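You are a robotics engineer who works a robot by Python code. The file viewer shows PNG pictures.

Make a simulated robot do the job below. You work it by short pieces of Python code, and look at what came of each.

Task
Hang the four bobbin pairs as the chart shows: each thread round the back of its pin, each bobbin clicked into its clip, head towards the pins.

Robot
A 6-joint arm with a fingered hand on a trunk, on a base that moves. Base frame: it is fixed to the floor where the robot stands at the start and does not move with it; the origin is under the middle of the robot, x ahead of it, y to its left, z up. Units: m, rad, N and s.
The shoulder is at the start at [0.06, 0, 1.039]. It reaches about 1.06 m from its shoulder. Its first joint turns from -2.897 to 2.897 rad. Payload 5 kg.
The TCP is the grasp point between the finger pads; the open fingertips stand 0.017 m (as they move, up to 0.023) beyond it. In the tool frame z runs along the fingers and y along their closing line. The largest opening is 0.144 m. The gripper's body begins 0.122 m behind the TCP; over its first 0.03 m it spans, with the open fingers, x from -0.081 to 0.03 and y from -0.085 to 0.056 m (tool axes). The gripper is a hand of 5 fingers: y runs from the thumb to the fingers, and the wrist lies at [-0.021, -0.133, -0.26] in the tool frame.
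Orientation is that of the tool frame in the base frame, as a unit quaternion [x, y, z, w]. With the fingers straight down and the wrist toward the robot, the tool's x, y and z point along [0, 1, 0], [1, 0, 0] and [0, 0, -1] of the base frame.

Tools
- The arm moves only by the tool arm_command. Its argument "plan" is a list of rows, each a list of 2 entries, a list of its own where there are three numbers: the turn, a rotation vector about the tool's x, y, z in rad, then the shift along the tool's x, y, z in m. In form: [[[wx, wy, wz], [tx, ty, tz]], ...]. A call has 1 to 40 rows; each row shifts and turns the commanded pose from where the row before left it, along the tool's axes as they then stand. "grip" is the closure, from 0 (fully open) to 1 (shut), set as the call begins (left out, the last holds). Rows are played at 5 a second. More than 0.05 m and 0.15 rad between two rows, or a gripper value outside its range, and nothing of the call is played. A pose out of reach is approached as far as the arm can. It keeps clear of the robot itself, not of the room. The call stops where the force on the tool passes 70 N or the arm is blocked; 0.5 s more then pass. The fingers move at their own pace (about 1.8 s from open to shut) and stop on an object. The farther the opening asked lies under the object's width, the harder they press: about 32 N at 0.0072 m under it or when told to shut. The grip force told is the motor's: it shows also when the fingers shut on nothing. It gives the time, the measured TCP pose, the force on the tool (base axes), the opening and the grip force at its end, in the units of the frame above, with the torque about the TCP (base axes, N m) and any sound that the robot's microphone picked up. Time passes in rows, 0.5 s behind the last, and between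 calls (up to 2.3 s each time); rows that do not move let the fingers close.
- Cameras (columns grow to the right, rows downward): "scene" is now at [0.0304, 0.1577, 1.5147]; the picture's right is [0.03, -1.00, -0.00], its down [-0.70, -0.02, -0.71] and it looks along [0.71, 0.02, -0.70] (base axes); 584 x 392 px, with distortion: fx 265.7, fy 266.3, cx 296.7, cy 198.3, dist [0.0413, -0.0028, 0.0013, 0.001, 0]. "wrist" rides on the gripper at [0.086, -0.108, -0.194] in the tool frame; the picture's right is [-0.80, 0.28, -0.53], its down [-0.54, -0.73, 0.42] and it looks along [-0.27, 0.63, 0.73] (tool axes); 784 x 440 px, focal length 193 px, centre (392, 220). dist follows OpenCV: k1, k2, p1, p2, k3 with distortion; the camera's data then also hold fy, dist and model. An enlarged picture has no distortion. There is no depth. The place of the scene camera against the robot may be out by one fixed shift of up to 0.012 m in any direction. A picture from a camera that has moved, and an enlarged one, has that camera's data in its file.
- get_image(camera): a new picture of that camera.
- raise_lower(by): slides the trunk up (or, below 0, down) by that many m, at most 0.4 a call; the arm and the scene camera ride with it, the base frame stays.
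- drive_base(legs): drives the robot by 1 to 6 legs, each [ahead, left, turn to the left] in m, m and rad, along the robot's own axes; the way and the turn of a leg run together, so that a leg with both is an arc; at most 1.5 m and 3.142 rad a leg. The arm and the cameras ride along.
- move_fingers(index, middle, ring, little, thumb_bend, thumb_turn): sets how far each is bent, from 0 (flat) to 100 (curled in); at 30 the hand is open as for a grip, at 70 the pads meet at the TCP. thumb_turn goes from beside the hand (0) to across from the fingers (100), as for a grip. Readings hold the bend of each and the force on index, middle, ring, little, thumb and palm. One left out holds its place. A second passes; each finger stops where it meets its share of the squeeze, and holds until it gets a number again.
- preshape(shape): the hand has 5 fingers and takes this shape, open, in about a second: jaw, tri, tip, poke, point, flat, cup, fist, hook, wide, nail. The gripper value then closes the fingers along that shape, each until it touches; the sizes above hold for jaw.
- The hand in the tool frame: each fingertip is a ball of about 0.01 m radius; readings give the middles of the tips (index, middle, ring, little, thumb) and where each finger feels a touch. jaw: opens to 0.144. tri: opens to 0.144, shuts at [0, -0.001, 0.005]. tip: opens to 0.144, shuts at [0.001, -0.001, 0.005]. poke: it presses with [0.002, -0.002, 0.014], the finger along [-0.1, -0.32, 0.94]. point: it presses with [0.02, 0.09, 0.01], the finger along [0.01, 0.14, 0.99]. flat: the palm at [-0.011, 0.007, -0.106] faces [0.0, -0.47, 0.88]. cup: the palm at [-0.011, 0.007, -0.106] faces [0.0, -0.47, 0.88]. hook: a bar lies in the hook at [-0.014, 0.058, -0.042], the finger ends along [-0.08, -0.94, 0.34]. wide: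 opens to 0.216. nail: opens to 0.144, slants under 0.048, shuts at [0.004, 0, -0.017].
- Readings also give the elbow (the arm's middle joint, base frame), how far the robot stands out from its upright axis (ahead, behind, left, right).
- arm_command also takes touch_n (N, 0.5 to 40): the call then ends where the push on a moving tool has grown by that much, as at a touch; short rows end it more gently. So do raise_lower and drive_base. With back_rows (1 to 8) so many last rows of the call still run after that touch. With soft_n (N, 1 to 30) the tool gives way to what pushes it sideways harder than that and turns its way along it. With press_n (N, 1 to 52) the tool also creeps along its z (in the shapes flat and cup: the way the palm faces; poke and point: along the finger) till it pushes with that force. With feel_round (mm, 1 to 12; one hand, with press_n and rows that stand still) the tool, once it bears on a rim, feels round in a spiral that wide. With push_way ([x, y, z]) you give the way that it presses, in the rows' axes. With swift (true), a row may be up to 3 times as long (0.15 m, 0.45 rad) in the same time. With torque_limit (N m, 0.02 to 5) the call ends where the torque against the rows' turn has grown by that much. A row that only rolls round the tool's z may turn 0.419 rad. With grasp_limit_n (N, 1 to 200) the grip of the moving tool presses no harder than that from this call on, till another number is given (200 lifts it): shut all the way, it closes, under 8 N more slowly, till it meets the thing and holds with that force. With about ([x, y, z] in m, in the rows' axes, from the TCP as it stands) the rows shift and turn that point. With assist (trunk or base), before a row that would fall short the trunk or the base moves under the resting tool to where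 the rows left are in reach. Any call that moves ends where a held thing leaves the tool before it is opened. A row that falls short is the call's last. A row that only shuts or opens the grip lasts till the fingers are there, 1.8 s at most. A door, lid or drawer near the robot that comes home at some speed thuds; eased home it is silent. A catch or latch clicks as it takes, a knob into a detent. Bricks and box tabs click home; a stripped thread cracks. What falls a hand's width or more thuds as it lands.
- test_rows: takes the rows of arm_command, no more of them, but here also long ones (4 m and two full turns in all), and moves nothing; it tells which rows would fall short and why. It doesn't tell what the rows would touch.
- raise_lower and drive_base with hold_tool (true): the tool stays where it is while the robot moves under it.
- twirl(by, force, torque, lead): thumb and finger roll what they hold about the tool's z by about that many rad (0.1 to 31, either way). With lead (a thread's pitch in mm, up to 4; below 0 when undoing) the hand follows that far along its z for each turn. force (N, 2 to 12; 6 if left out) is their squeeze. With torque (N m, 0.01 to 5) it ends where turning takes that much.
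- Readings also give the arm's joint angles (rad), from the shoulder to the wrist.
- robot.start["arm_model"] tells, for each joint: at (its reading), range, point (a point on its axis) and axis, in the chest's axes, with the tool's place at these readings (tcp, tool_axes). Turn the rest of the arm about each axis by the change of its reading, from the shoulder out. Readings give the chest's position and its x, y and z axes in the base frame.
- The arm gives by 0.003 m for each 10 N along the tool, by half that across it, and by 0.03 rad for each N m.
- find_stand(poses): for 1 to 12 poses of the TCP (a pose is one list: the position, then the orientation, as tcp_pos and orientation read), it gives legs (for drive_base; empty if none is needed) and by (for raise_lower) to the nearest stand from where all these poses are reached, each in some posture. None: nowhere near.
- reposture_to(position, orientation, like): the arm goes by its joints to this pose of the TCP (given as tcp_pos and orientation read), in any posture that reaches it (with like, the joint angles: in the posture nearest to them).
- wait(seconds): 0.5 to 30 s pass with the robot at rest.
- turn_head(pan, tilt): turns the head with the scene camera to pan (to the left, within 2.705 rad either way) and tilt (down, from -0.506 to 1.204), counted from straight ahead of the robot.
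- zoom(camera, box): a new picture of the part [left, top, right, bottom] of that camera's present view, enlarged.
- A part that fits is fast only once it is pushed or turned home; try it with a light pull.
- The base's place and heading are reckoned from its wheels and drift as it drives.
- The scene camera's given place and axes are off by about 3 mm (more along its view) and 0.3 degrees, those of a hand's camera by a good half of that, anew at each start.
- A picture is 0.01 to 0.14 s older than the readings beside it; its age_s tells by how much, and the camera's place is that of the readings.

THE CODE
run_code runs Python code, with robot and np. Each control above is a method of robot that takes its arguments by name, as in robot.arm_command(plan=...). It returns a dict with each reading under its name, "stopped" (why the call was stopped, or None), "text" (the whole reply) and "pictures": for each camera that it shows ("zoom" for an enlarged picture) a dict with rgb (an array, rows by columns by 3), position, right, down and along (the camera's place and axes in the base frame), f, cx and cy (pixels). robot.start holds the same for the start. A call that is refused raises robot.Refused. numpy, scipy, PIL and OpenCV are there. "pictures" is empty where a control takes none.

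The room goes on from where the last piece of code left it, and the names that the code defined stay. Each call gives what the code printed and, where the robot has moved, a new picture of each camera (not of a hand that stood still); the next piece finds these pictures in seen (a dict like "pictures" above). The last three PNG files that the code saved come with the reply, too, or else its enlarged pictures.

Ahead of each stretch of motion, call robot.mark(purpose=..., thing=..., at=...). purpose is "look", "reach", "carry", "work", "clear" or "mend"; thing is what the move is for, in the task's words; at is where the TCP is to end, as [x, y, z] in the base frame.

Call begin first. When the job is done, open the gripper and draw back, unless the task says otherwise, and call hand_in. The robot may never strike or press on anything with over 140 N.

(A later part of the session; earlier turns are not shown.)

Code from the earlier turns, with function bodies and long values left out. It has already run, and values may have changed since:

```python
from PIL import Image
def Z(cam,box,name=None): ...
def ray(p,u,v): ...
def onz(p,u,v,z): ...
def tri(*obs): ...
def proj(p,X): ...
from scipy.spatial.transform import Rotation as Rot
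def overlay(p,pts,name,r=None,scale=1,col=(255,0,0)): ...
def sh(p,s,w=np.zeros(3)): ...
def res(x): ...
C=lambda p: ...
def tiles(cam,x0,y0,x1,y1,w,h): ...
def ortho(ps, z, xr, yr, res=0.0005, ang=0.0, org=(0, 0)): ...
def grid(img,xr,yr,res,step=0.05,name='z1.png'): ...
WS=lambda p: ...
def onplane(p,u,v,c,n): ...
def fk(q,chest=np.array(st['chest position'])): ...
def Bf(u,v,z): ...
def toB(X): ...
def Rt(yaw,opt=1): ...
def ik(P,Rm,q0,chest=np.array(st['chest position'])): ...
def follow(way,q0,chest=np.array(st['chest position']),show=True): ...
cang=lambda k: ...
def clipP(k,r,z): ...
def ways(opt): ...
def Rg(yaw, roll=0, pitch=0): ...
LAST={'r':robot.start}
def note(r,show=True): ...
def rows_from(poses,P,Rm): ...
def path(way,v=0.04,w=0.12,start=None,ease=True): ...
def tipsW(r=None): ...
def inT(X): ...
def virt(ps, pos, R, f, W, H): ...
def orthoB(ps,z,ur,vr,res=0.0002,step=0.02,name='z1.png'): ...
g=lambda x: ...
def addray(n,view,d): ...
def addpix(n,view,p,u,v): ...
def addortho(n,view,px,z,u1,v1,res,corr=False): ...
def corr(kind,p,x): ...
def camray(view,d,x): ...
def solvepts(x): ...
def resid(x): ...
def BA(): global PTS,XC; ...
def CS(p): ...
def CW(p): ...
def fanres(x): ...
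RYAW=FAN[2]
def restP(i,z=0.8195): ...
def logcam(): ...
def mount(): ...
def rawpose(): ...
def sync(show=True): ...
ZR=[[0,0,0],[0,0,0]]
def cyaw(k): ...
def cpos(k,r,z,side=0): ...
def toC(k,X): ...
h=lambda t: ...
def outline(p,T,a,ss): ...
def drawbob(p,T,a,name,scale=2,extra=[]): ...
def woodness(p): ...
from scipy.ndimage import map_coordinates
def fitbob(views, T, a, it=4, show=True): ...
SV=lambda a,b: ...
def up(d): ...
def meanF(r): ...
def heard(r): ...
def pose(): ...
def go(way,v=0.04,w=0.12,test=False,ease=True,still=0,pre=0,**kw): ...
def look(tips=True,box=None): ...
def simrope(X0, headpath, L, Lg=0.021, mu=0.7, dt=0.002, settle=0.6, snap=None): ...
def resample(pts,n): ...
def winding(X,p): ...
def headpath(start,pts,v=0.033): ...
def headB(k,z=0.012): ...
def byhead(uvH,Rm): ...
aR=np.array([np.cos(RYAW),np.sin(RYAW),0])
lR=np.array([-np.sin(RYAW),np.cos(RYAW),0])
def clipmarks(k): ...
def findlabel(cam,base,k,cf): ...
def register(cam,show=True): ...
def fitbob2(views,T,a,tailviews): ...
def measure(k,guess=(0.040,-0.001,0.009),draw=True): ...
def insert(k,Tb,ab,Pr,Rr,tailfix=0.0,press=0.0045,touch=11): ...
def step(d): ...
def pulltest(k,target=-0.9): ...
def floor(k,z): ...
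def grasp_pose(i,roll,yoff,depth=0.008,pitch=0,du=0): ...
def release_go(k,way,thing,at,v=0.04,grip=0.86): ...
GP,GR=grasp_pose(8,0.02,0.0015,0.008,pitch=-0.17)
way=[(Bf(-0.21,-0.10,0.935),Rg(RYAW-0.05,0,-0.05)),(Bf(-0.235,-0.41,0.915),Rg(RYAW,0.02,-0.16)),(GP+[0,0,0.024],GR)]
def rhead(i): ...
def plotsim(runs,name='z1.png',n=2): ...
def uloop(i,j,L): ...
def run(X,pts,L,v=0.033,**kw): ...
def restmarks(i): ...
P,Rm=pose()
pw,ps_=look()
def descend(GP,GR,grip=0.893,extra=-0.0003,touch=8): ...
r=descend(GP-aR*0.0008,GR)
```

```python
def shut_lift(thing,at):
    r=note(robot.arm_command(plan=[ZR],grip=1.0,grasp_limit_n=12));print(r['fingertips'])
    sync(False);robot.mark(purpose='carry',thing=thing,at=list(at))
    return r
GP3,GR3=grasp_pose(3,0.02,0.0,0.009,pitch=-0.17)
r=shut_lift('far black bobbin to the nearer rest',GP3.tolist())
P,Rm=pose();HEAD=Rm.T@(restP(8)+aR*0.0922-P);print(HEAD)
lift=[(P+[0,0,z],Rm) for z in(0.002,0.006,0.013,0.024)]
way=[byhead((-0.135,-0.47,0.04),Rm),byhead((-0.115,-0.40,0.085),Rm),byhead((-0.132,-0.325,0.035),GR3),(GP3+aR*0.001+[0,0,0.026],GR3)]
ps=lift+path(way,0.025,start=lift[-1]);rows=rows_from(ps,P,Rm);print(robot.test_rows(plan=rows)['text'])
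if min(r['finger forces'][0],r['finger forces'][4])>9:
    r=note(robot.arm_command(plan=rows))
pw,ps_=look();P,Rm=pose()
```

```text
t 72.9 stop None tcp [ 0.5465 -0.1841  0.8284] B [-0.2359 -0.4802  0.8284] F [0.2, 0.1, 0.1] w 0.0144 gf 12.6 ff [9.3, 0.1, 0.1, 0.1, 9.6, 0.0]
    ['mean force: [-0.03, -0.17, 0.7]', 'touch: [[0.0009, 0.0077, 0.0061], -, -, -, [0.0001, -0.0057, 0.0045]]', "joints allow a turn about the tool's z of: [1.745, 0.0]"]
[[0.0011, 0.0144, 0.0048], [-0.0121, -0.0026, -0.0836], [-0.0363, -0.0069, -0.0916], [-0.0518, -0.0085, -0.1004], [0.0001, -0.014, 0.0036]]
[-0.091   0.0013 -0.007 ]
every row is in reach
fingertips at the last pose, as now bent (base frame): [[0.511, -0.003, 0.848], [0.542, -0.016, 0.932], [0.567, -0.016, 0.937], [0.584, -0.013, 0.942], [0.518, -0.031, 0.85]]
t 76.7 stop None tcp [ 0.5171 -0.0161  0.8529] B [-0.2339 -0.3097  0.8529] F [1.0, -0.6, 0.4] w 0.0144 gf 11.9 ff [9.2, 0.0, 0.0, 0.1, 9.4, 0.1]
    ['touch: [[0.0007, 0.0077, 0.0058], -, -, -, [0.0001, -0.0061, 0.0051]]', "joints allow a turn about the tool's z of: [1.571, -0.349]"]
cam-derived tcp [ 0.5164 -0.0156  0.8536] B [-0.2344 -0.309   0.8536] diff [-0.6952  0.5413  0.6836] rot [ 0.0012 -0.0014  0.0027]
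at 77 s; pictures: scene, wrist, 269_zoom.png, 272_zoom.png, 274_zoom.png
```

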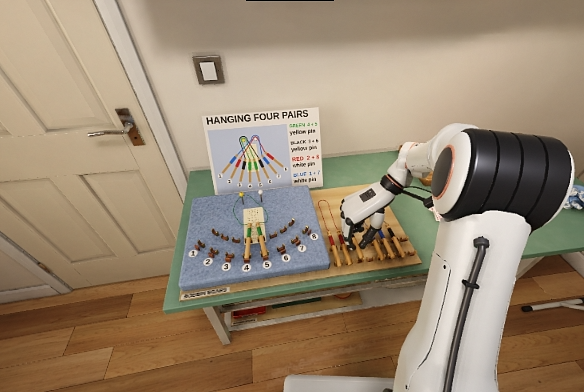

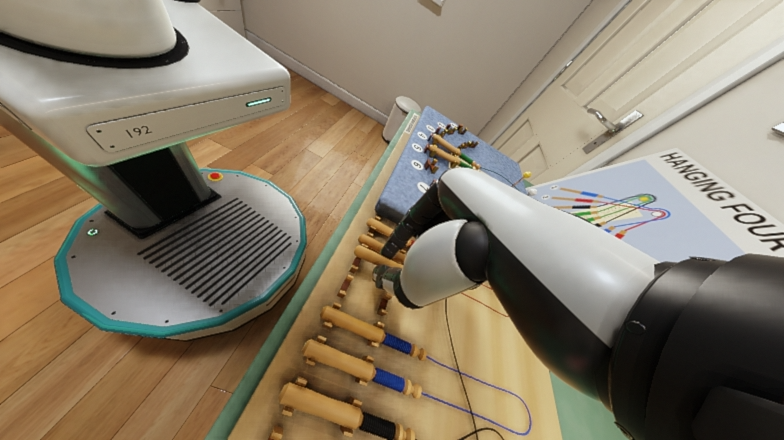

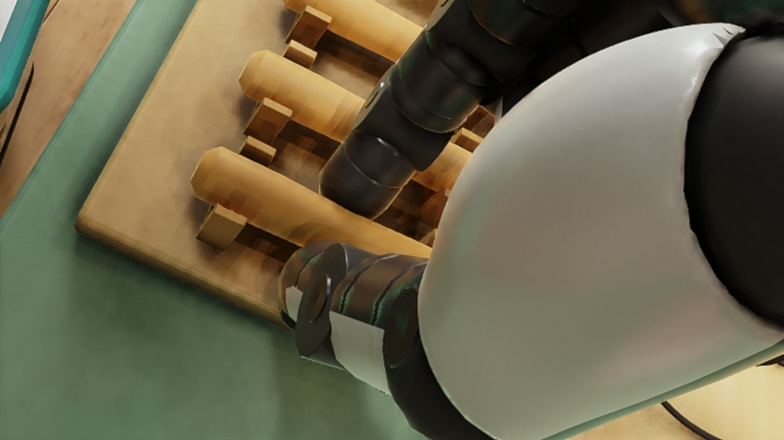

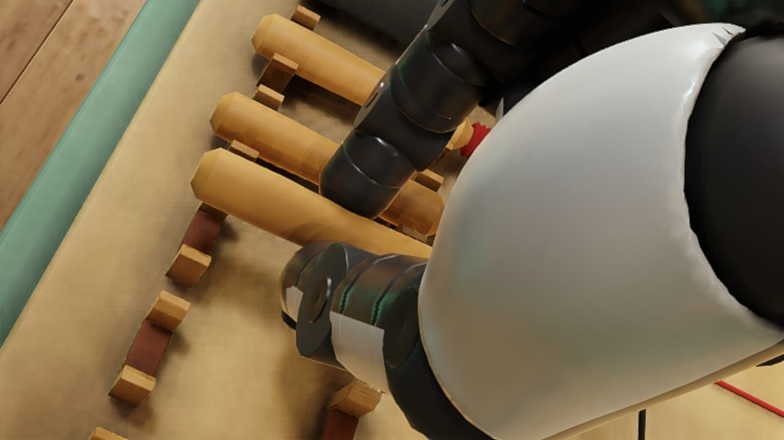

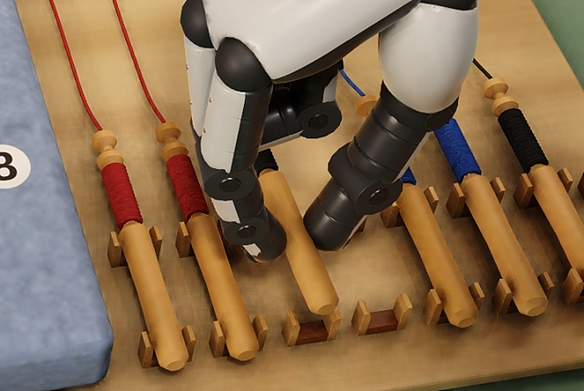

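```python
P,Rm=pose();Tt=P+Rm@HEAD-aR*0.131
Tb,ab=fitbob([(CS(ps_),SV(0.005,0.024)+SV(0.056,0.07),SV(0.005,0.024)+SV(0.056,0.07)),(CW(pw),SV(0.005,0.02),SV(0.005,0.028))],Tt,aR)
print(toB(Tt),toB(Tb),toB(Tb+ab*0.066))
drawbob(CW(pw),Tt,aR,'z1.png',2,restmarks(3)+restmarks(4)+restmarks(2));drawbob(CS(ps_),Tt,aR,'z2.png',2,restmarks(3)+restmarks(4));
```

```text
fit n 56 median res mm 0.16702051002271978
[-0.2743 -0.3077  0.8441] [-0.2743 -0.3095  0.8465] [-0.2084 -0.3069  0.8469]
at 77 s; pictures: z1.png, z2.png
```

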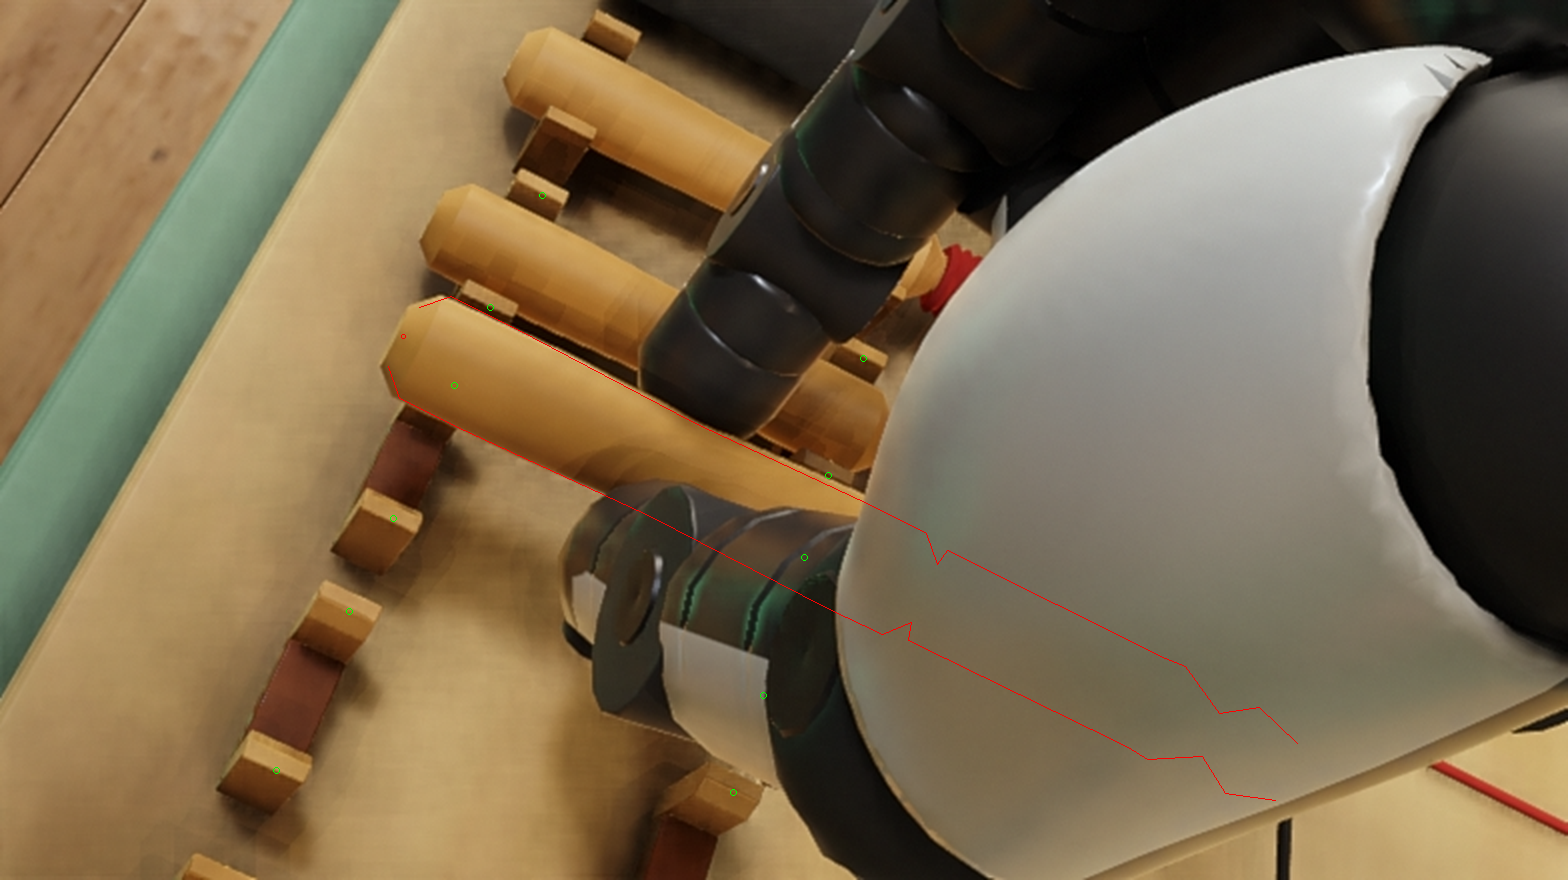

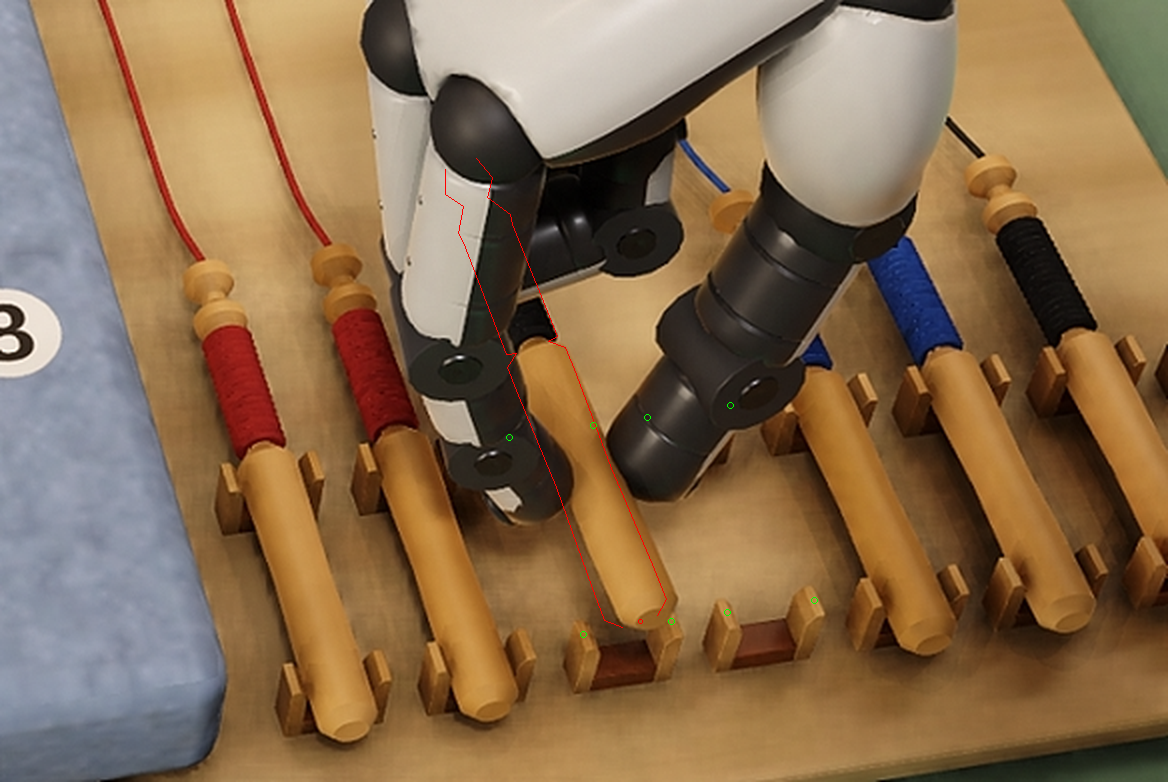

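```python
P,Rm=pose();R1=Rot.from_rotvec([0,0,-0.03]).as_matrix()@Rm;P1=P-lR*0.0034-aR*0.001-[0,0,0.0245]
ps=[(np.r_[(P[:2]+P1[:2])/2,P[2]-0.004],Rot.from_rotvec([0,0,-0.015]).as_matrix()@Rm)]+[(P1+[0,0,z],R1) for z in(0.016,0.012,0.008,0.005,0.0025,0.001,0)]
r=note(robot.arm_command(plan=rows_from(ps,P,Rm)+[ZR]*2,touch_n=6))
pw,ps_=look();Image.fromarray(pw['rgb']).save('z1.png');Image.fromarray(ps_['rgb']).save('z2.png')
```

```text
t 78.9 stop None tcp [ 0.5149 -0.0211  0.8284] B [-0.2369 -0.3142  0.8284] F [-0.2, 0.7, -0.7] w 0.0144 gf 11.6 ff [10.1, 0.1, 0.1, 0.0, 9.3, 0.0]
    ['mean force: [-0.22, 0.68, -0.03]', 'touch: [[0.001, 0.0078, 0.0059], -, -, -, [0.0003, -0.0058, 0.0048]]', "joints allow a turn about the tool's z of: [1.571, -0.349]"]
cam-derived tcp [ 0.5155 -0.0195  0.8277] B [-0.236  -0.3127  0.8277] diff [ 0.6479  1.5744 -0.6597] rot [-0.0017 -0.001   0.0012]
at 79 s; pictures: scene, wrist, z1.png, z2.png
```

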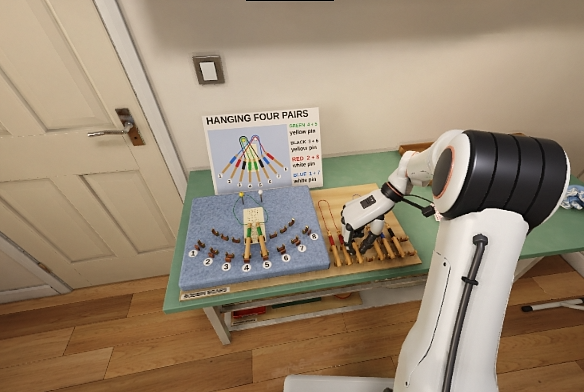

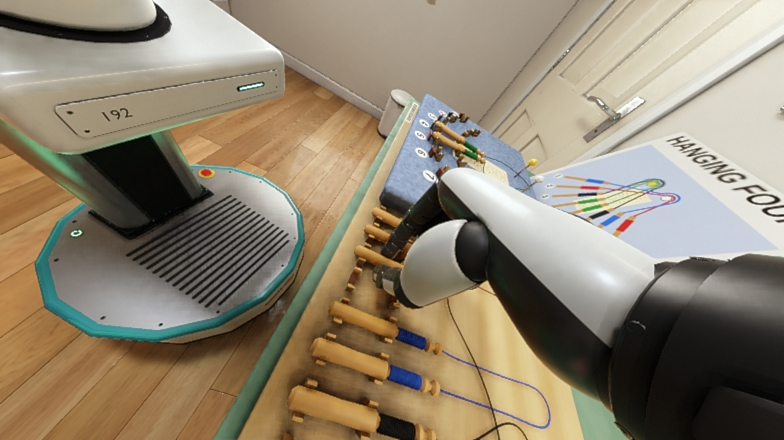

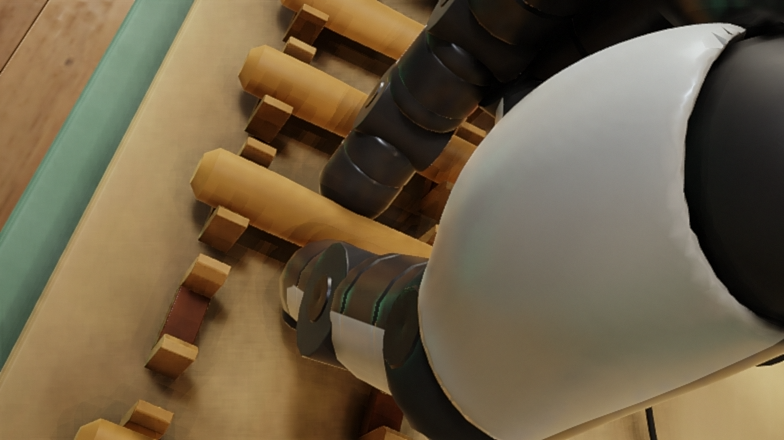

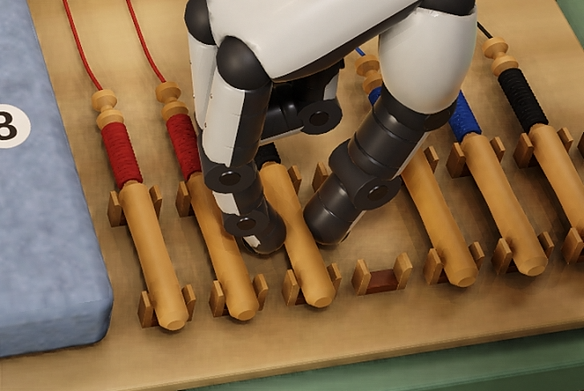

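```python
robot.mark(purpose='clear',thing='black bobbin in the nearer rest',at=(pose()[0]+[0,0,0.03]).tolist())
r=note(robot.arm_command(plan=[step(-lR*0.0015+[0,0,0.0005]),step(-lR*0.001+[0,0,0.001]),ZR],grip=0.862));print(r['fingertips'])
pw,ps_=look();Image.fromarray(pw['rgb']).save('z1.png');Image.fromarray(ps_['rgb']).save('z2.png')
```

```text
t 80.0 stop None tcp [ 0.5137 -0.0228  0.8288] B [-0.2384 -0.3156  0.8288] F [-0.7, 1.0, -0.1] w 0.0208 gf 0.1 ff [0.7, 0.0, 0.1, 0.0, 0.1, 0.0]
    ['touch: [[0.0011, 0.0103, 0.0054], -, -, -, -]', "joints allow a turn about the tool's z of: [1.571, -0.349]"]
[[0.0009, 0.0196, 0.0052], [-0.0112, -0.003, -0.0833], [-0.0352, -0.0068, -0.0923], [-0.0518, -0.0085, -0.1004], [0.0009, -0.0165, 0.0031]]
cam-derived tcp [ 0.5152 -0.0229  0.8289] B [-0.237  -0.316   0.8289] diff [ 1.4988 -0.0933  0.1172] rot [-0.0004 -0.0016 -0.0001]
at 80 s; pictures: scene, wrist, z1.png, z2.png
```

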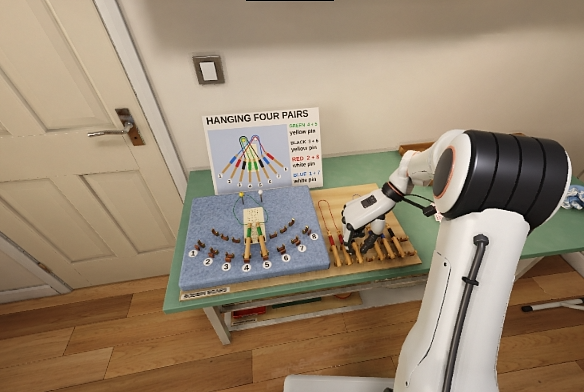

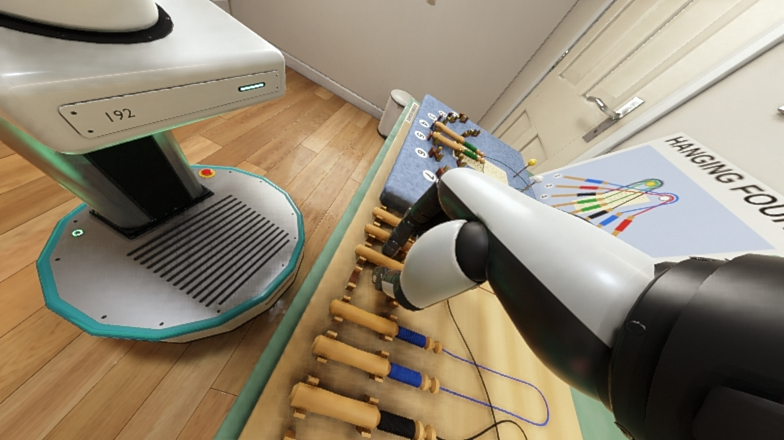

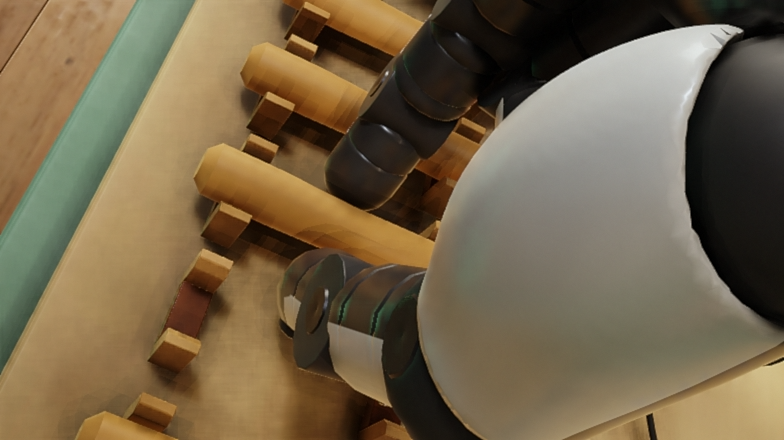

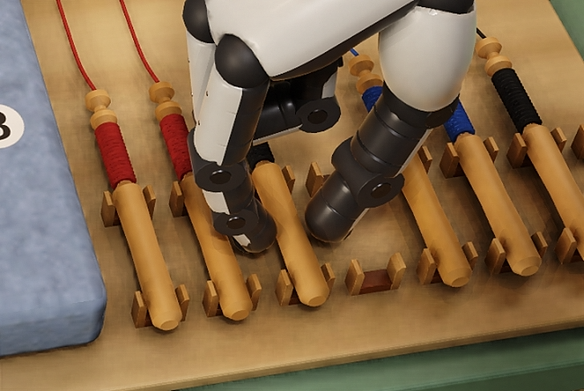

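```python
GP,GR=grasp_pose(7,0.02,0.0017,0.0085,pitch=-0.12)
P,Rm=pose();robot.mark(purpose='reach',thing='other black bobbin',at=GP.tolist())
lift=[(P+lR*0.001+[0,0,z],Rm) for z in(0.002,0.006,0.014,0.026)]
way=[(Bf(-0.237,-0.38,0.872),Rg(RYAW,0.02,-0.14)),(GP+[0,0,0.025],GR)]
rows=rows_from(lift+path(way,0.03,start=lift[-1]),P,Rm);t=robot.test_rows(plan=rows)['text'];assert t.startswith('every'),t
r=note(robot.arm_command(plan=rows))
def hovercheck(i,GP):
    pw,ps_=look();print('error to hover',(GP+[0,0,0.025]-pose()[0])*1000);print(LAST['r']['fingertips'])
    m=sum([restmarks(j) for j in(i-1,i,i+1) if 1<=j<=8],[])
    drawbob(CW(pw),restP(i)-aR*0.0388,aR,'z1.png',1,m);drawbob(CS(ps_),restP(i)-aR*0.0388,aR,'z2.png',1,m)
hovercheck(7,GP);Z('scene',[305,175,435,280],'z3.png');
```

```text
t 82.9 stop None tcp [ 0.5407 -0.1529  0.8536] B [-0.2358 -0.4485  0.8536] F [0.3, 0.8, 0.4] w 0.0208 gf 0.1 ff [0.0, 0.0, 0.0, 0.1, 0.0, 0.0]
    ["joints allow a turn about the tool's z of: [1.745, 0.0]"]
cam-derived tcp [ 0.5403 -0.152   0.8547] B [-0.236  -0.4475  0.8547] diff [-0.3931  0.8866  1.0685] rot [-0.0033 -0.002   0.0041]
error to hover [-0.4831  0.3528 -1.2095]
[[0.0019, 0.0197, 0.0045], [-0.0131, -0.0049, -0.0662], [-0.0355, -0.0102, -0.0787], [-0.0521, -0.0105, -0.0888], [0.0001, -0.0202, 0.0046]]
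at 83 s; pictures: scene, wrist, z1.png, z2.png, z3.png
```

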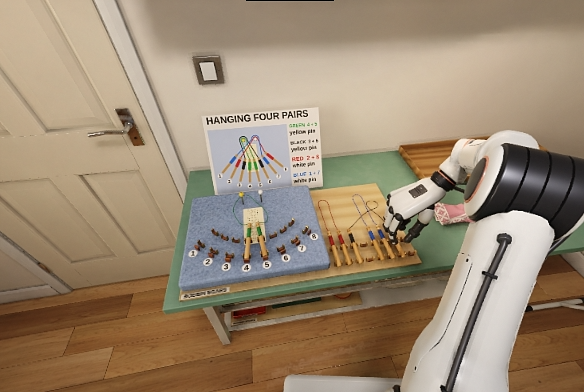

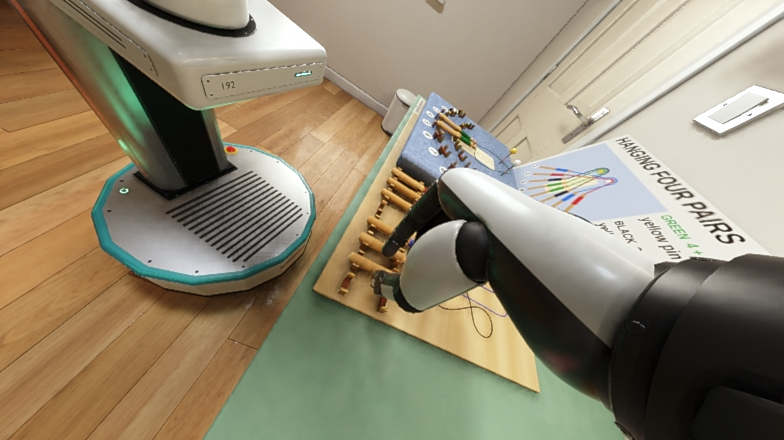

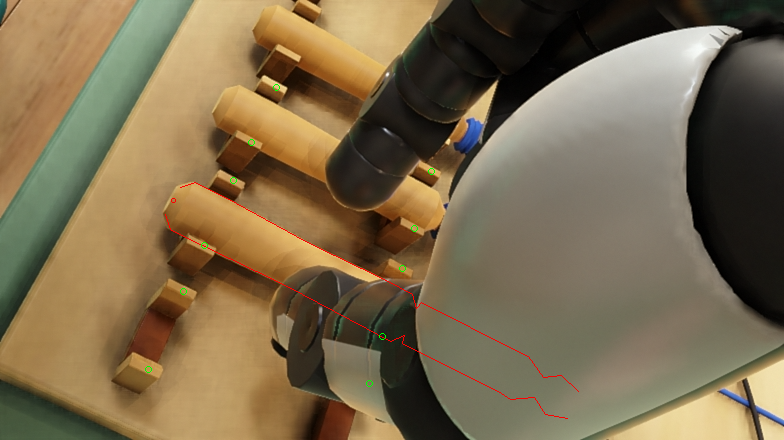

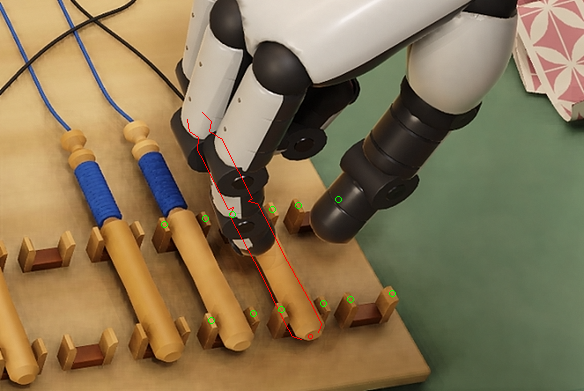

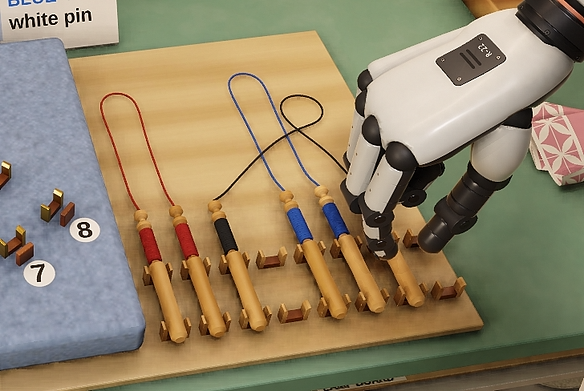

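```python
r=descend(GP-aR*0.0008,GR)
```

```text
t 85.3 stop None tcp [ 0.54   -0.152   0.8273] B [-0.2363 -0.4475  0.8273] F [-0.2, -0.3, 0.8] w 0.0159 gf 0.1 ff [1.8, 0.1, 0.1, 0.0, 0.4, 0.0]
    ['touch: [[0.0013, 0.0215, 0.0032], -, -, -, -]', "joints allow a turn about the tool's z of: [1.745, 0.0]"]
[[0.0011, 0.0175, 0.0057], [-0.0131, -0.0049, -0.0662], [-0.0355, -0.0102, -0.0787], [-0.0509, -0.0108, -0.0885], [-0.0003, -0.0192, 0.005]]
cam-derived tcp [ 0.5398 -0.1526  0.8263] B [-0.2367 -0.448   0.8263] diff [-0.2248 -0.634  -0.9731] rot [-0.0004 -0.0017  0.0005]
error [-0.6529  0.0623  1.1113]
at 85 s; pictures: scene, wrist, z1.png, z2.png
```

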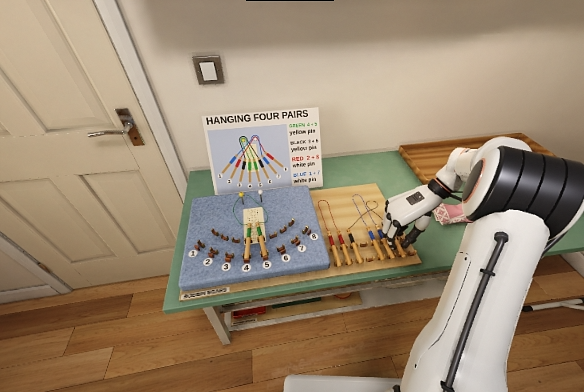

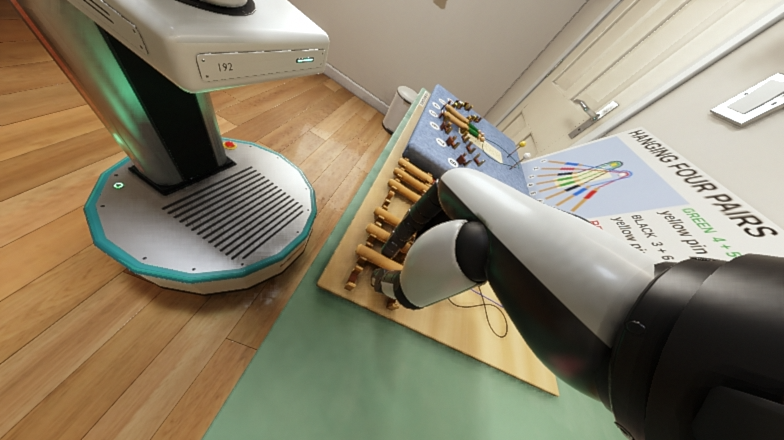

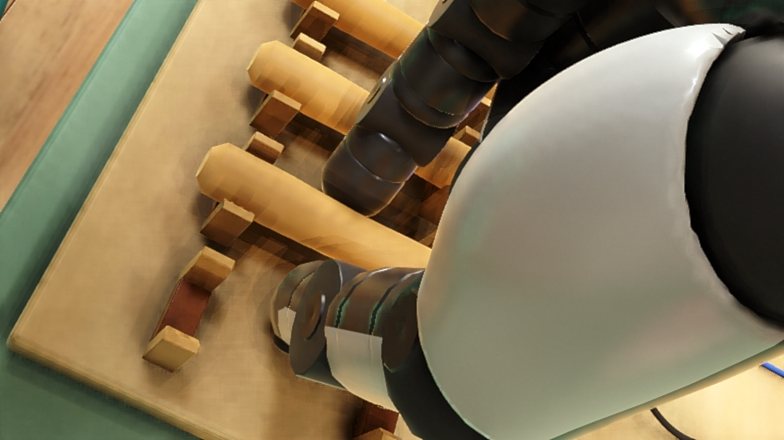

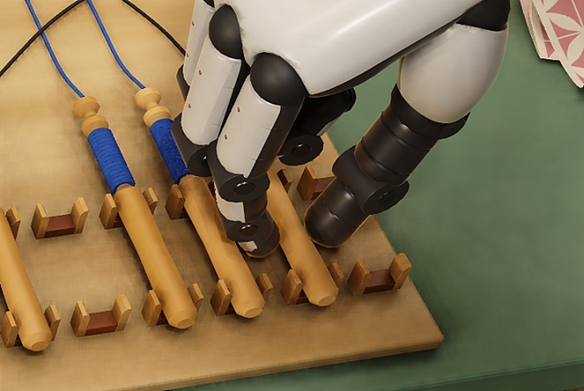

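```python
r=note(robot.arm_command(plan=[up(0.0014),ZR],grip=1.0,grasp_limit_n=12));print(r['fingertips'])
if min(r['finger forces'][0],r['finger forces'][4])<8: r=note(robot.wait(seconds=0.6))
sync();P,Rm=pose();HEAD=Rm.T@(restP(7)+aR*0.0922-P);print(HEAD)
def clip_hover(k,Rm,H=0.027): 
    return (cpos(k,0.2365-0.131,0.86+H)-Rm@HEAD,Rm)
R6=Rg(cyaw(6),0.0,-0.12)
robot.mark(purpose='carry',thing='black bobbin to clip 6',at=clip_hover(6,R6,0)[0].tolist())
lift=[(P+[0,0,z],Rm) for z in(0.002,0.006,0.013,0.025)]
way=[byhead((-0.138,-0.44,0.05),Rm),byhead((-0.11,-0.385,0.20),Rg(RYAW+0.02,0,-0.12)),byhead((-0.09,-0.27,0.25),Rg(RYAW+0.12,0,-0.12)),byhead((-0.08,-0.13,0.17),Rg(cyaw(6)-0.08,0,-0.12)),clip_hover(6,R6,0.05),clip_hover(6,R6)]
rows=rows_from(lift+path(way,0.033,start=lift[-1]),P,Rm);t=robot.test_rows(plan=rows)['text'];assert t.startswith('every'),t
assert min(r['finger forces'][0],r['finger forces'][4])>8
r=note(robot.arm_command(plan=rows))
def measure(k,draw=True):
    pw,ps_=look();fw=register('wrist');fs=register('scene');pw,ps_=fw(pw),fs(ps_)
    raw=Z('wrist',[345,215,445,305]);c0=CW(raw);P,Rm=LAST['pose'][:2];dR=np.stack([pw[n] for n in('right','down','along')],1)@np.linalg.inv(np.stack([c0[n] for n in('right','down','along')],1))
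    P=pw['position']+dR@(P-c0['position']);Rm=Rot.from_matrix(dR@Rm).as_matrix();y=cyaw(k);a=np.array([np.cos(y),np.sin(y),0]);T=P+Rm@HEAD-a*0.131
    Tb,ab=fitbob([(ps_,SV(0.005,0.024)+SV(0.056,0.07),SV(0.005,0.024)+SV(0.056,0.07)),(pw,SV(0.005,0.028)+SV(0.05,0.06),SV(0.005,0.028))],T,a)
    # tail end from the hand camera: outermost wood along the axis
    w=woodness(pw);ss=np.linspace(-0.007,0.007,141);q=np.array([proj(pw,Tb+ab*s_) for s_ in ss]);pr=map_coordinates(w,[q[:,1],q[:,0]],order=1);e=ss[np.gradient(pr).argmax()]
    d=Tb-pw['position'];d/=np.linalg.norm(d);c=abs(d@ab);e+=0.004*c/np.sqrt(1-c*c);print('tail shift',round(e,4))
    if abs(e)<0.004: Tb=Tb+ab*e
    print('tcp',toC(k,P),'tail in tool',Rm.T@(Tb-P),'axis in tool',Rm.T@ab)
    print('tail',toC(k,Tb),'rear',toC(k,Tb+ab*0.012),'front',toC(k,Tb+ab*0.066))
    if draw: drawbob(pw,Tb,ab,'z1.png',1,clipmarks(k));drawbob(ps_,Tb,ab,'z2.png',1,clipmarks(k))
    return Tb,ab,P,Rm
Tb,ab,Pr,Rr=measure(6);Z('scene',[215,170,425,290],'z3.png');
```

```text
t 86.1 stop None tcp [ 0.5389 -0.1533  0.8283] B [-0.2377 -0.4485  0.8283] F [0.8, -0.6, -0.4] w 0.0126 gf 11.9 ff [6.5, 0.0, 0.1, 0.0, 7.2, 0.0]
    ['touch: [[0.0008, 0.0088, 0.0046], -, -, -, [-0.0001, -0.0044, 0.0039]]', "joints allow a turn about the tool's z of: [1.745, 0.0]"]
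[[0.0011, 0.0175, 0.0057], [-0.0124, -0.0053, -0.0689], [-0.0344, -0.0099, -0.0809], [-0.0507, -0.0111, -0.09], [0.0, -0.013, 0.0039]]
t 86.8 stop None tcp [ 0.5389 -0.1532  0.8285] B [-0.2376 -0.4484  0.8285] F [0.2, 0.8, -0.1] w 0.0117 gf 11.8 ff [9.9, 0.0, 0.0, 0.0, 10.2, 0.0]
    ['mean force: [-0.22, -0.36, -0.18]', 'touch: [[0.0008, 0.0091, 0.0054], -, -, -, [0.0, -0.0052, 0.0041]]']
cam-derived tcp [ 0.5396 -0.1527  0.8278] B [-0.2368 -0.448   0.8278] diff [ 0.7442  0.5483 -0.6598] rot [-0.0012  0.0009  0.0021]
[-0.0928  0.0025 -0.0023]
t 93.1 stop None tcp [0.5207 0.227  0.8935] B [-0.1856 -0.0714  0.8935] F [0.3, -0.4, 0.1] w 0.0103 gf 11.5 ff [10.2, 0.1, 0.1, 0.0, 10.2, 0.1]
    ['touch: [[0.0009, 0.0084, 0.0052], -, -, -, [-0.0001, -0.0048, 0.004]]', "joints allow a turn about the tool's z of: [1.396, -0.349]"]
cam-derived tcp [0.521  0.2269 0.8938] B [-0.1854 -0.0716  0.8938] diff [ 0.2561 -0.1451  0.2775] rot [ 0.0001 -0.0008  0.0034]
wrist labels [4, 5, 6, 7, 8] shift mm [0.8565 1.8139 0.8415] rot [ 0.0014 -0.0001 -0.0022] max res mm 0.09
scene labels [1, 2, 3, 4, 5, 6, 7, 8] shift mm [0.5192 0.6276 0.019 ] rot [ 0.0001  0.0006 -0.0009] max res mm 0.10
fit n 65 median res mm 0.10716289754898119
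tail shift -0.0015
tcp [ 0.1974 -0.0007  0.8948] tail in tool [0.0391 0.0025 0.0105] axis in tool [-0.9971 -0.0032 -0.0759]
tail [0.2374 0.0018 0.8891] rear [0.2254 0.0018 0.8885] front [0.1715 0.0015 0.8861]
at 93 s; pictures: scene, wrist, z1.png, z2.png, z3.png
```

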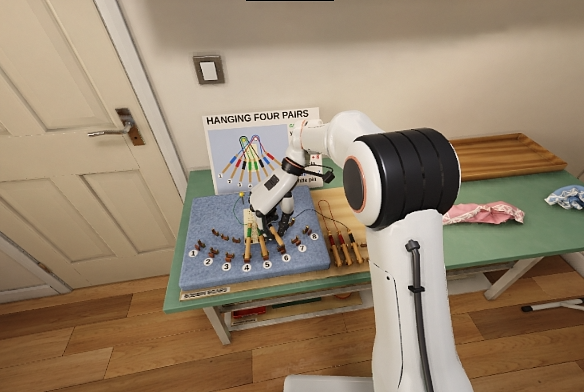

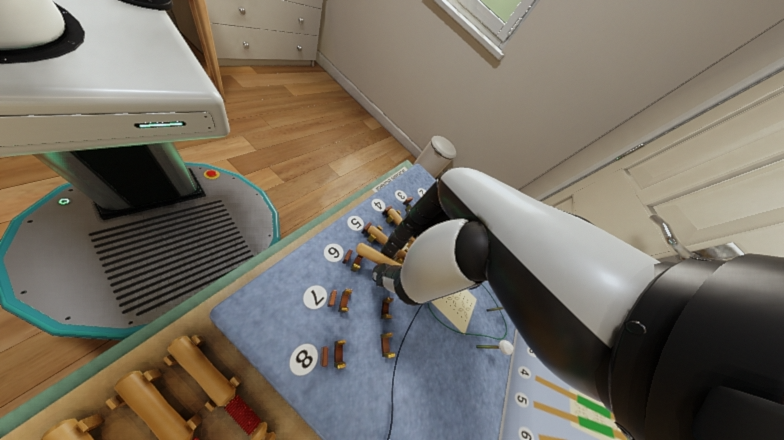

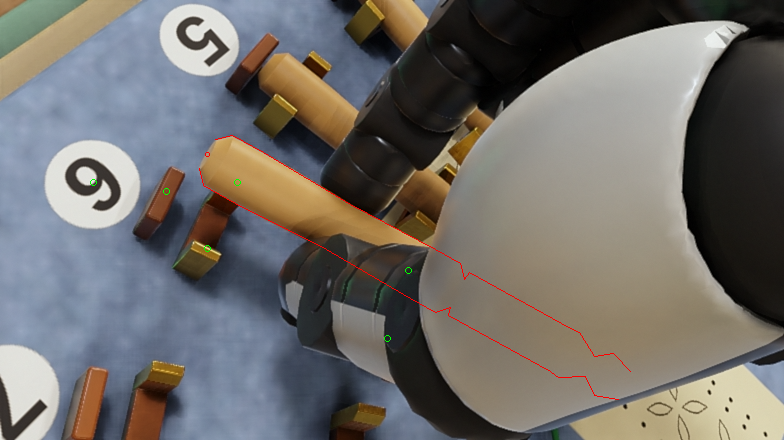

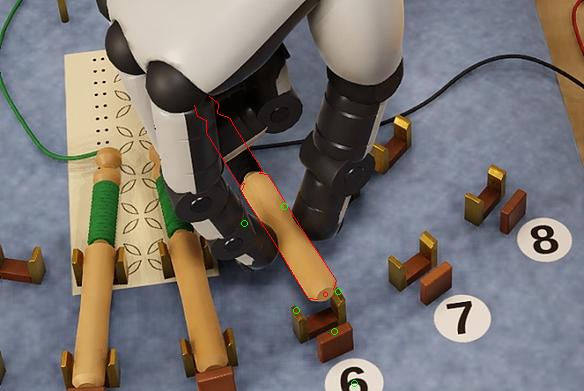

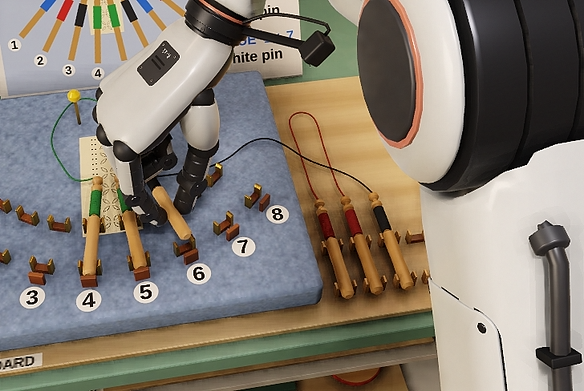

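```python
def insert(k,Tb,ab,Pr,Rr,press=0.004,touch=11):
    y=cyaw(k);a=np.array([np.cos(y),np.sin(y),0])
    dR=Rot.align_vectors([a],[ab])[0].as_matrix()
    M=Tb+ab*0.039;goal=cpos(k,0.2358-0.039,0.860,0.0002)
    R1=dR@Rr;P1=goal+dR@(Pr-M);H=Pr[2]-P1[2]
    print('correction mm',(P1-Pr)*1000,'turn',Rot.from_matrix(dR).as_rotvec())
    zs=list(np.linspace(H,0.003,max(2,int(np.ceil((H-0.003)/0.0042)))+1)[1:])+list(np.arange(0.001,-press+0.0005,-0.002))+[-press]
    ps=[]
    for i,z in enumerate(zs):
        t=min(1,(i+1)/2);ps.append((np.r_[Pr[:2]+(P1-Pr)[:2]*t,P1[2]+z],Rot.from_rotvec(Rot.from_matrix(dR).as_rotvec()*t).as_matrix()@Rr))
    rows=rows_from(ps,Pr,Rr)+[ZR]*3
    t=robot.test_rows(plan=rows)['text'];assert t.startswith('every row is in reach'),t
    robot.mark(purpose='work',thing='bobbin into clip %d'%k,at=P1.tolist())
    r=note(robot.arm_command(plan=rows,touch_n=touch))
    pw,ps_=look();Image.fromarray(pw['rgb']).save('z1.png');Image.fromarray(ps_['rgb']).save('z2.png')
    return r
r=insert(6,Tb,ab,Pr,Rr)
```

```text
correction mm [  1.8709  -0.5908 -27.2613] turn [ 0.0228 -0.0391  0.0042]
t 96.1 stop None tcp [0.525  0.2274 0.8658] B [-0.1813 -0.0718  0.8658] F [-1.4, -0.2, 5.2] w 0.0105 gf 11.9 ff [11.5, 0.1, 0.1, 0.1, 11.5, 0.0]
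    ['mean force: [-0.49, -0.65, 6.49]', 'touch: [[0.0014, 0.0082, 0.0051], -, -, -, [0.0004, -0.0055, 0.0046]]', "joints allow a turn about the tool's z of: [1.396, -0.349]", 'heard: snap']
cam-derived tcp [0.524  0.2277 0.8658] B [-0.1822 -0.0713  0.8658] diff [-0.9881  0.3434  0.025 ] rot [ 0.0038 -0.0008 -0.0003]
at 96 s; pictures: scene, wrist, z1.png, z2.png
```

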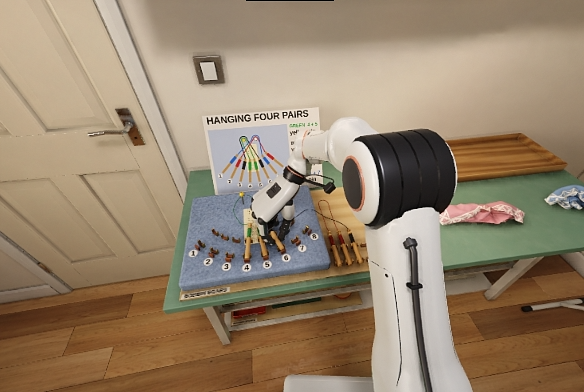

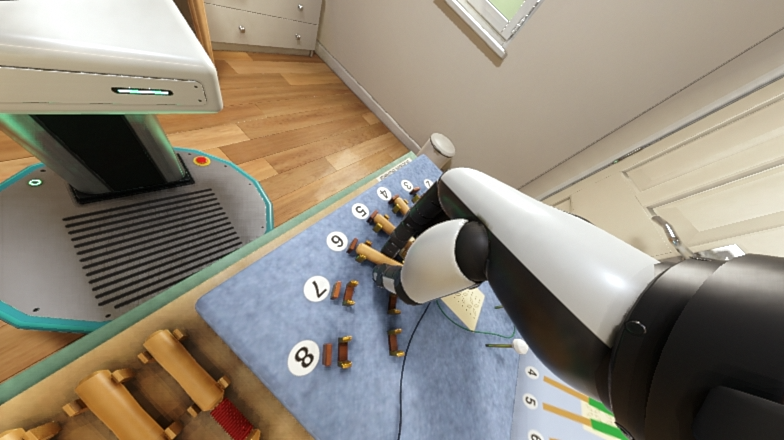

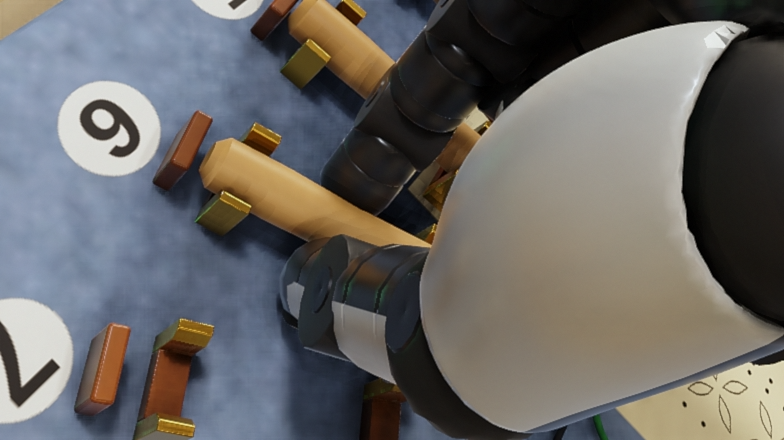

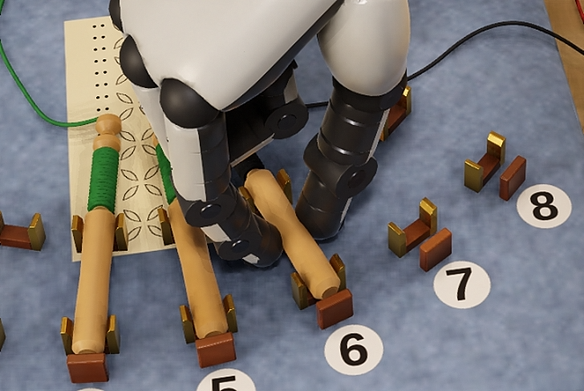

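```python
def letgo(k,grip=0.85):
    f=meanF(LAST['r']);f=np.array(LAST['r']['force']) if f is None else f
    robot.mark(purpose='clear',thing='bobbin in clip %d'%k,at=(pose()[0]+[0,0,0.04]).tolist())
    d=max(0.001,(f[2]-0.7)/1900);n=int(np.ceil(d/0.0011))
    r=note(robot.arm_command(plan=[up(d/n)]*n))
    if heard(r): return False
    r=note(robot.arm_command(plan=[up(0.0003),up(0.0007),up(0.0015),ZR],grip=grip));print(r['fingertips'][0],r['fingertips'][4]);sync(False)
    return not heard(r) and r['grasp_force']<1 and max(r['finger forces'])<0.6
ok=letgo(6);print(ok)
GP,GR=grasp_pose(3,0.02,0.0017,0.0087,pitch=0,du=0.001)
if ok:
    P,Rm=pose();robot.mark(purpose='reach',thing='black bobbin in the nearer rest',at=GP.tolist())
    r=go([(P+[0,0,0.035],Rm),(Bf(-0.205,-0.15,0.925),Rg(cyaw(6)-0.12,0,-0.08)),(Bf(-0.233,-0.28,0.905),Rg(RYAW+0.02,0.02,0)),(GP+[0,0,0.025],GR)],v=0.035)
    hovercheck(3,GP);Z('scene',[215,180,375,280],'z3.png')
```

```text
t 97.0 stop None tcp [0.5247 0.2267 0.8689] B [-0.1817 -0.0724  0.8689] F [0.2, 1.1, 0.3] w 0.0106 gf 11.7 ff [11.1, 0.0, 0.1, 0.0, 10.7, 0.0]
    ['touch: [[0.0008, 0.0094, 0.0052], -, -, -, [0.0002, -0.004, 0.0044]]', "joints allow a turn about the tool's z of: [1.396, -0.349]", 'heard: pop']
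False
at 97 s; pictures: scene, wrist
```

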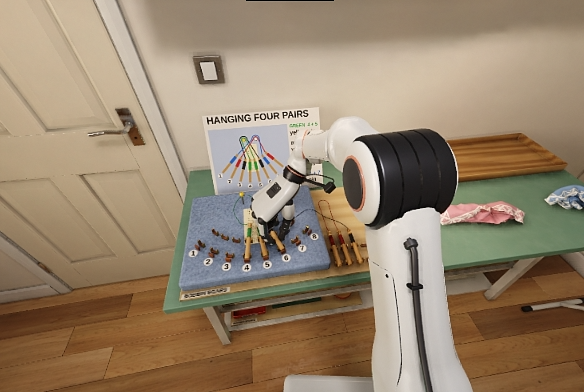

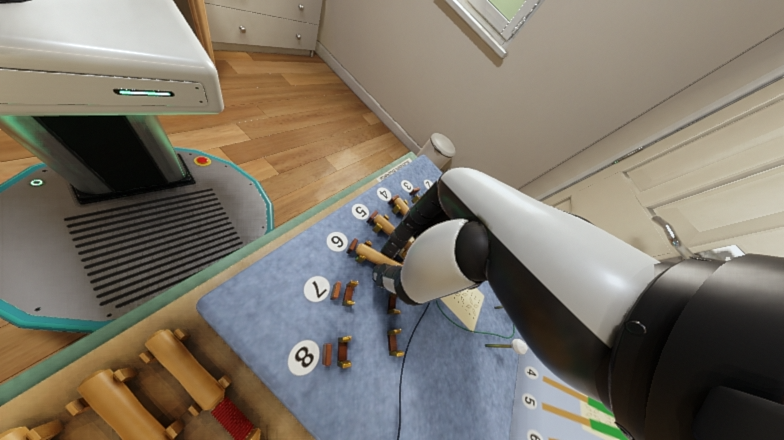

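```python
old=np.array(Image.open('z1.png'))
Tb,ab,Pr,Rr=measure(6,draw=False)
pw=sync();Image.fromarray(np.vstack([old,pw['rgb']])).save('z1.png')
print(LAST['r']['text'])
```

```text
cam-derived tcp [0.5236 0.2271 0.8672] B [-0.1827 -0.0718  0.8672] diff [-1.106   0.4497 -1.7292] rot [-0.005  -0.0015 -0.0013]
wrist labels [3, 4, 5, 6, 7, 8] shift mm [1.1029 1.2197 0.8164] rot [ 0.0014 -0.0002 -0.0016] max res mm 0.06
scene labels [1, 2, 3, 4, 5, 6, 7, 8] shift mm [0.5306 0.5741 0.0351] rot [ 0.      0.0006 -0.0009] max res mm 0.11
fit n 65 median res mm 0.12502194689356314
tail shift -0.0014
tcp [ 0.1951 -0.0024  0.8682] tail in tool [0.039  0.0018 0.0109] axis in tool [-0.9956  0.0099 -0.093 ]
tail [ 0.2348 -0.0008  0.8604] rear [ 0.2228 -0.0006  0.8606] front [0.1688 0.0002 0.8612]
cam-derived tcp [0.5236 0.2271 0.8672] B [-0.1827 -0.0718  0.8672] diff [-1.106   0.4497 -1.7292] rot [-0.005  -0.0015 -0.0013]
time_s: 97.0
tcp_pos: [0.5247, 0.2267, 0.8689]
orientation: [-0.265, 0.963, -0.009, -0.039]
force: [0.2, 1.1, 0.3]
ft_torque: [-0.01, -0.04, -0.02]
grip_width: 0.0106
grasp_force: 11.7
shape: tip
bend: [66.0, 100.0, 100.0, 100.0, 68.0, 100.0]
finger forces: [11.1, 0.0, 0.1, 0.0, 10.7, 0.0]
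fingertips: [[0.001, 0.0158, 0.0049], [-0.0121, -0.0037, -0.0845], [-0.0362, -0.0068, -0.0927], [-0.0521, -0.0069, -0.0994], [0.0, -0.013, 0.0039]]
touch: [[0.0008, 0.0094, 0.0052], -, -, -, [0.0002, -0.004, 0.0044]]
joint angles: [-0.23, 0.552, 0.0, 1.604, 0.138, 1.587, -2.573]
elbow: [0.2717, 0.0492, 1.3218]
joints allow a turn about the tool's z of: [1.396, -0.349]
trunk travel left (down, up): [-0.448, 0.142]
robot x, y, heading: [0.0047, -0.0019, -0.0]
stands out: [0.696, 0.319, 0.319, 0.319]
chest position: [0.0017, 0.001, 1.0402]
chest axes: [[1.0, 0.0, -0.0012], [0.0, 1.0, -0.001], [0.0012, 0.001, 1.0]]
head pan, tilt: [0.026, 0.78]
heard: pop
at 97 s; pictures: z1.png
```

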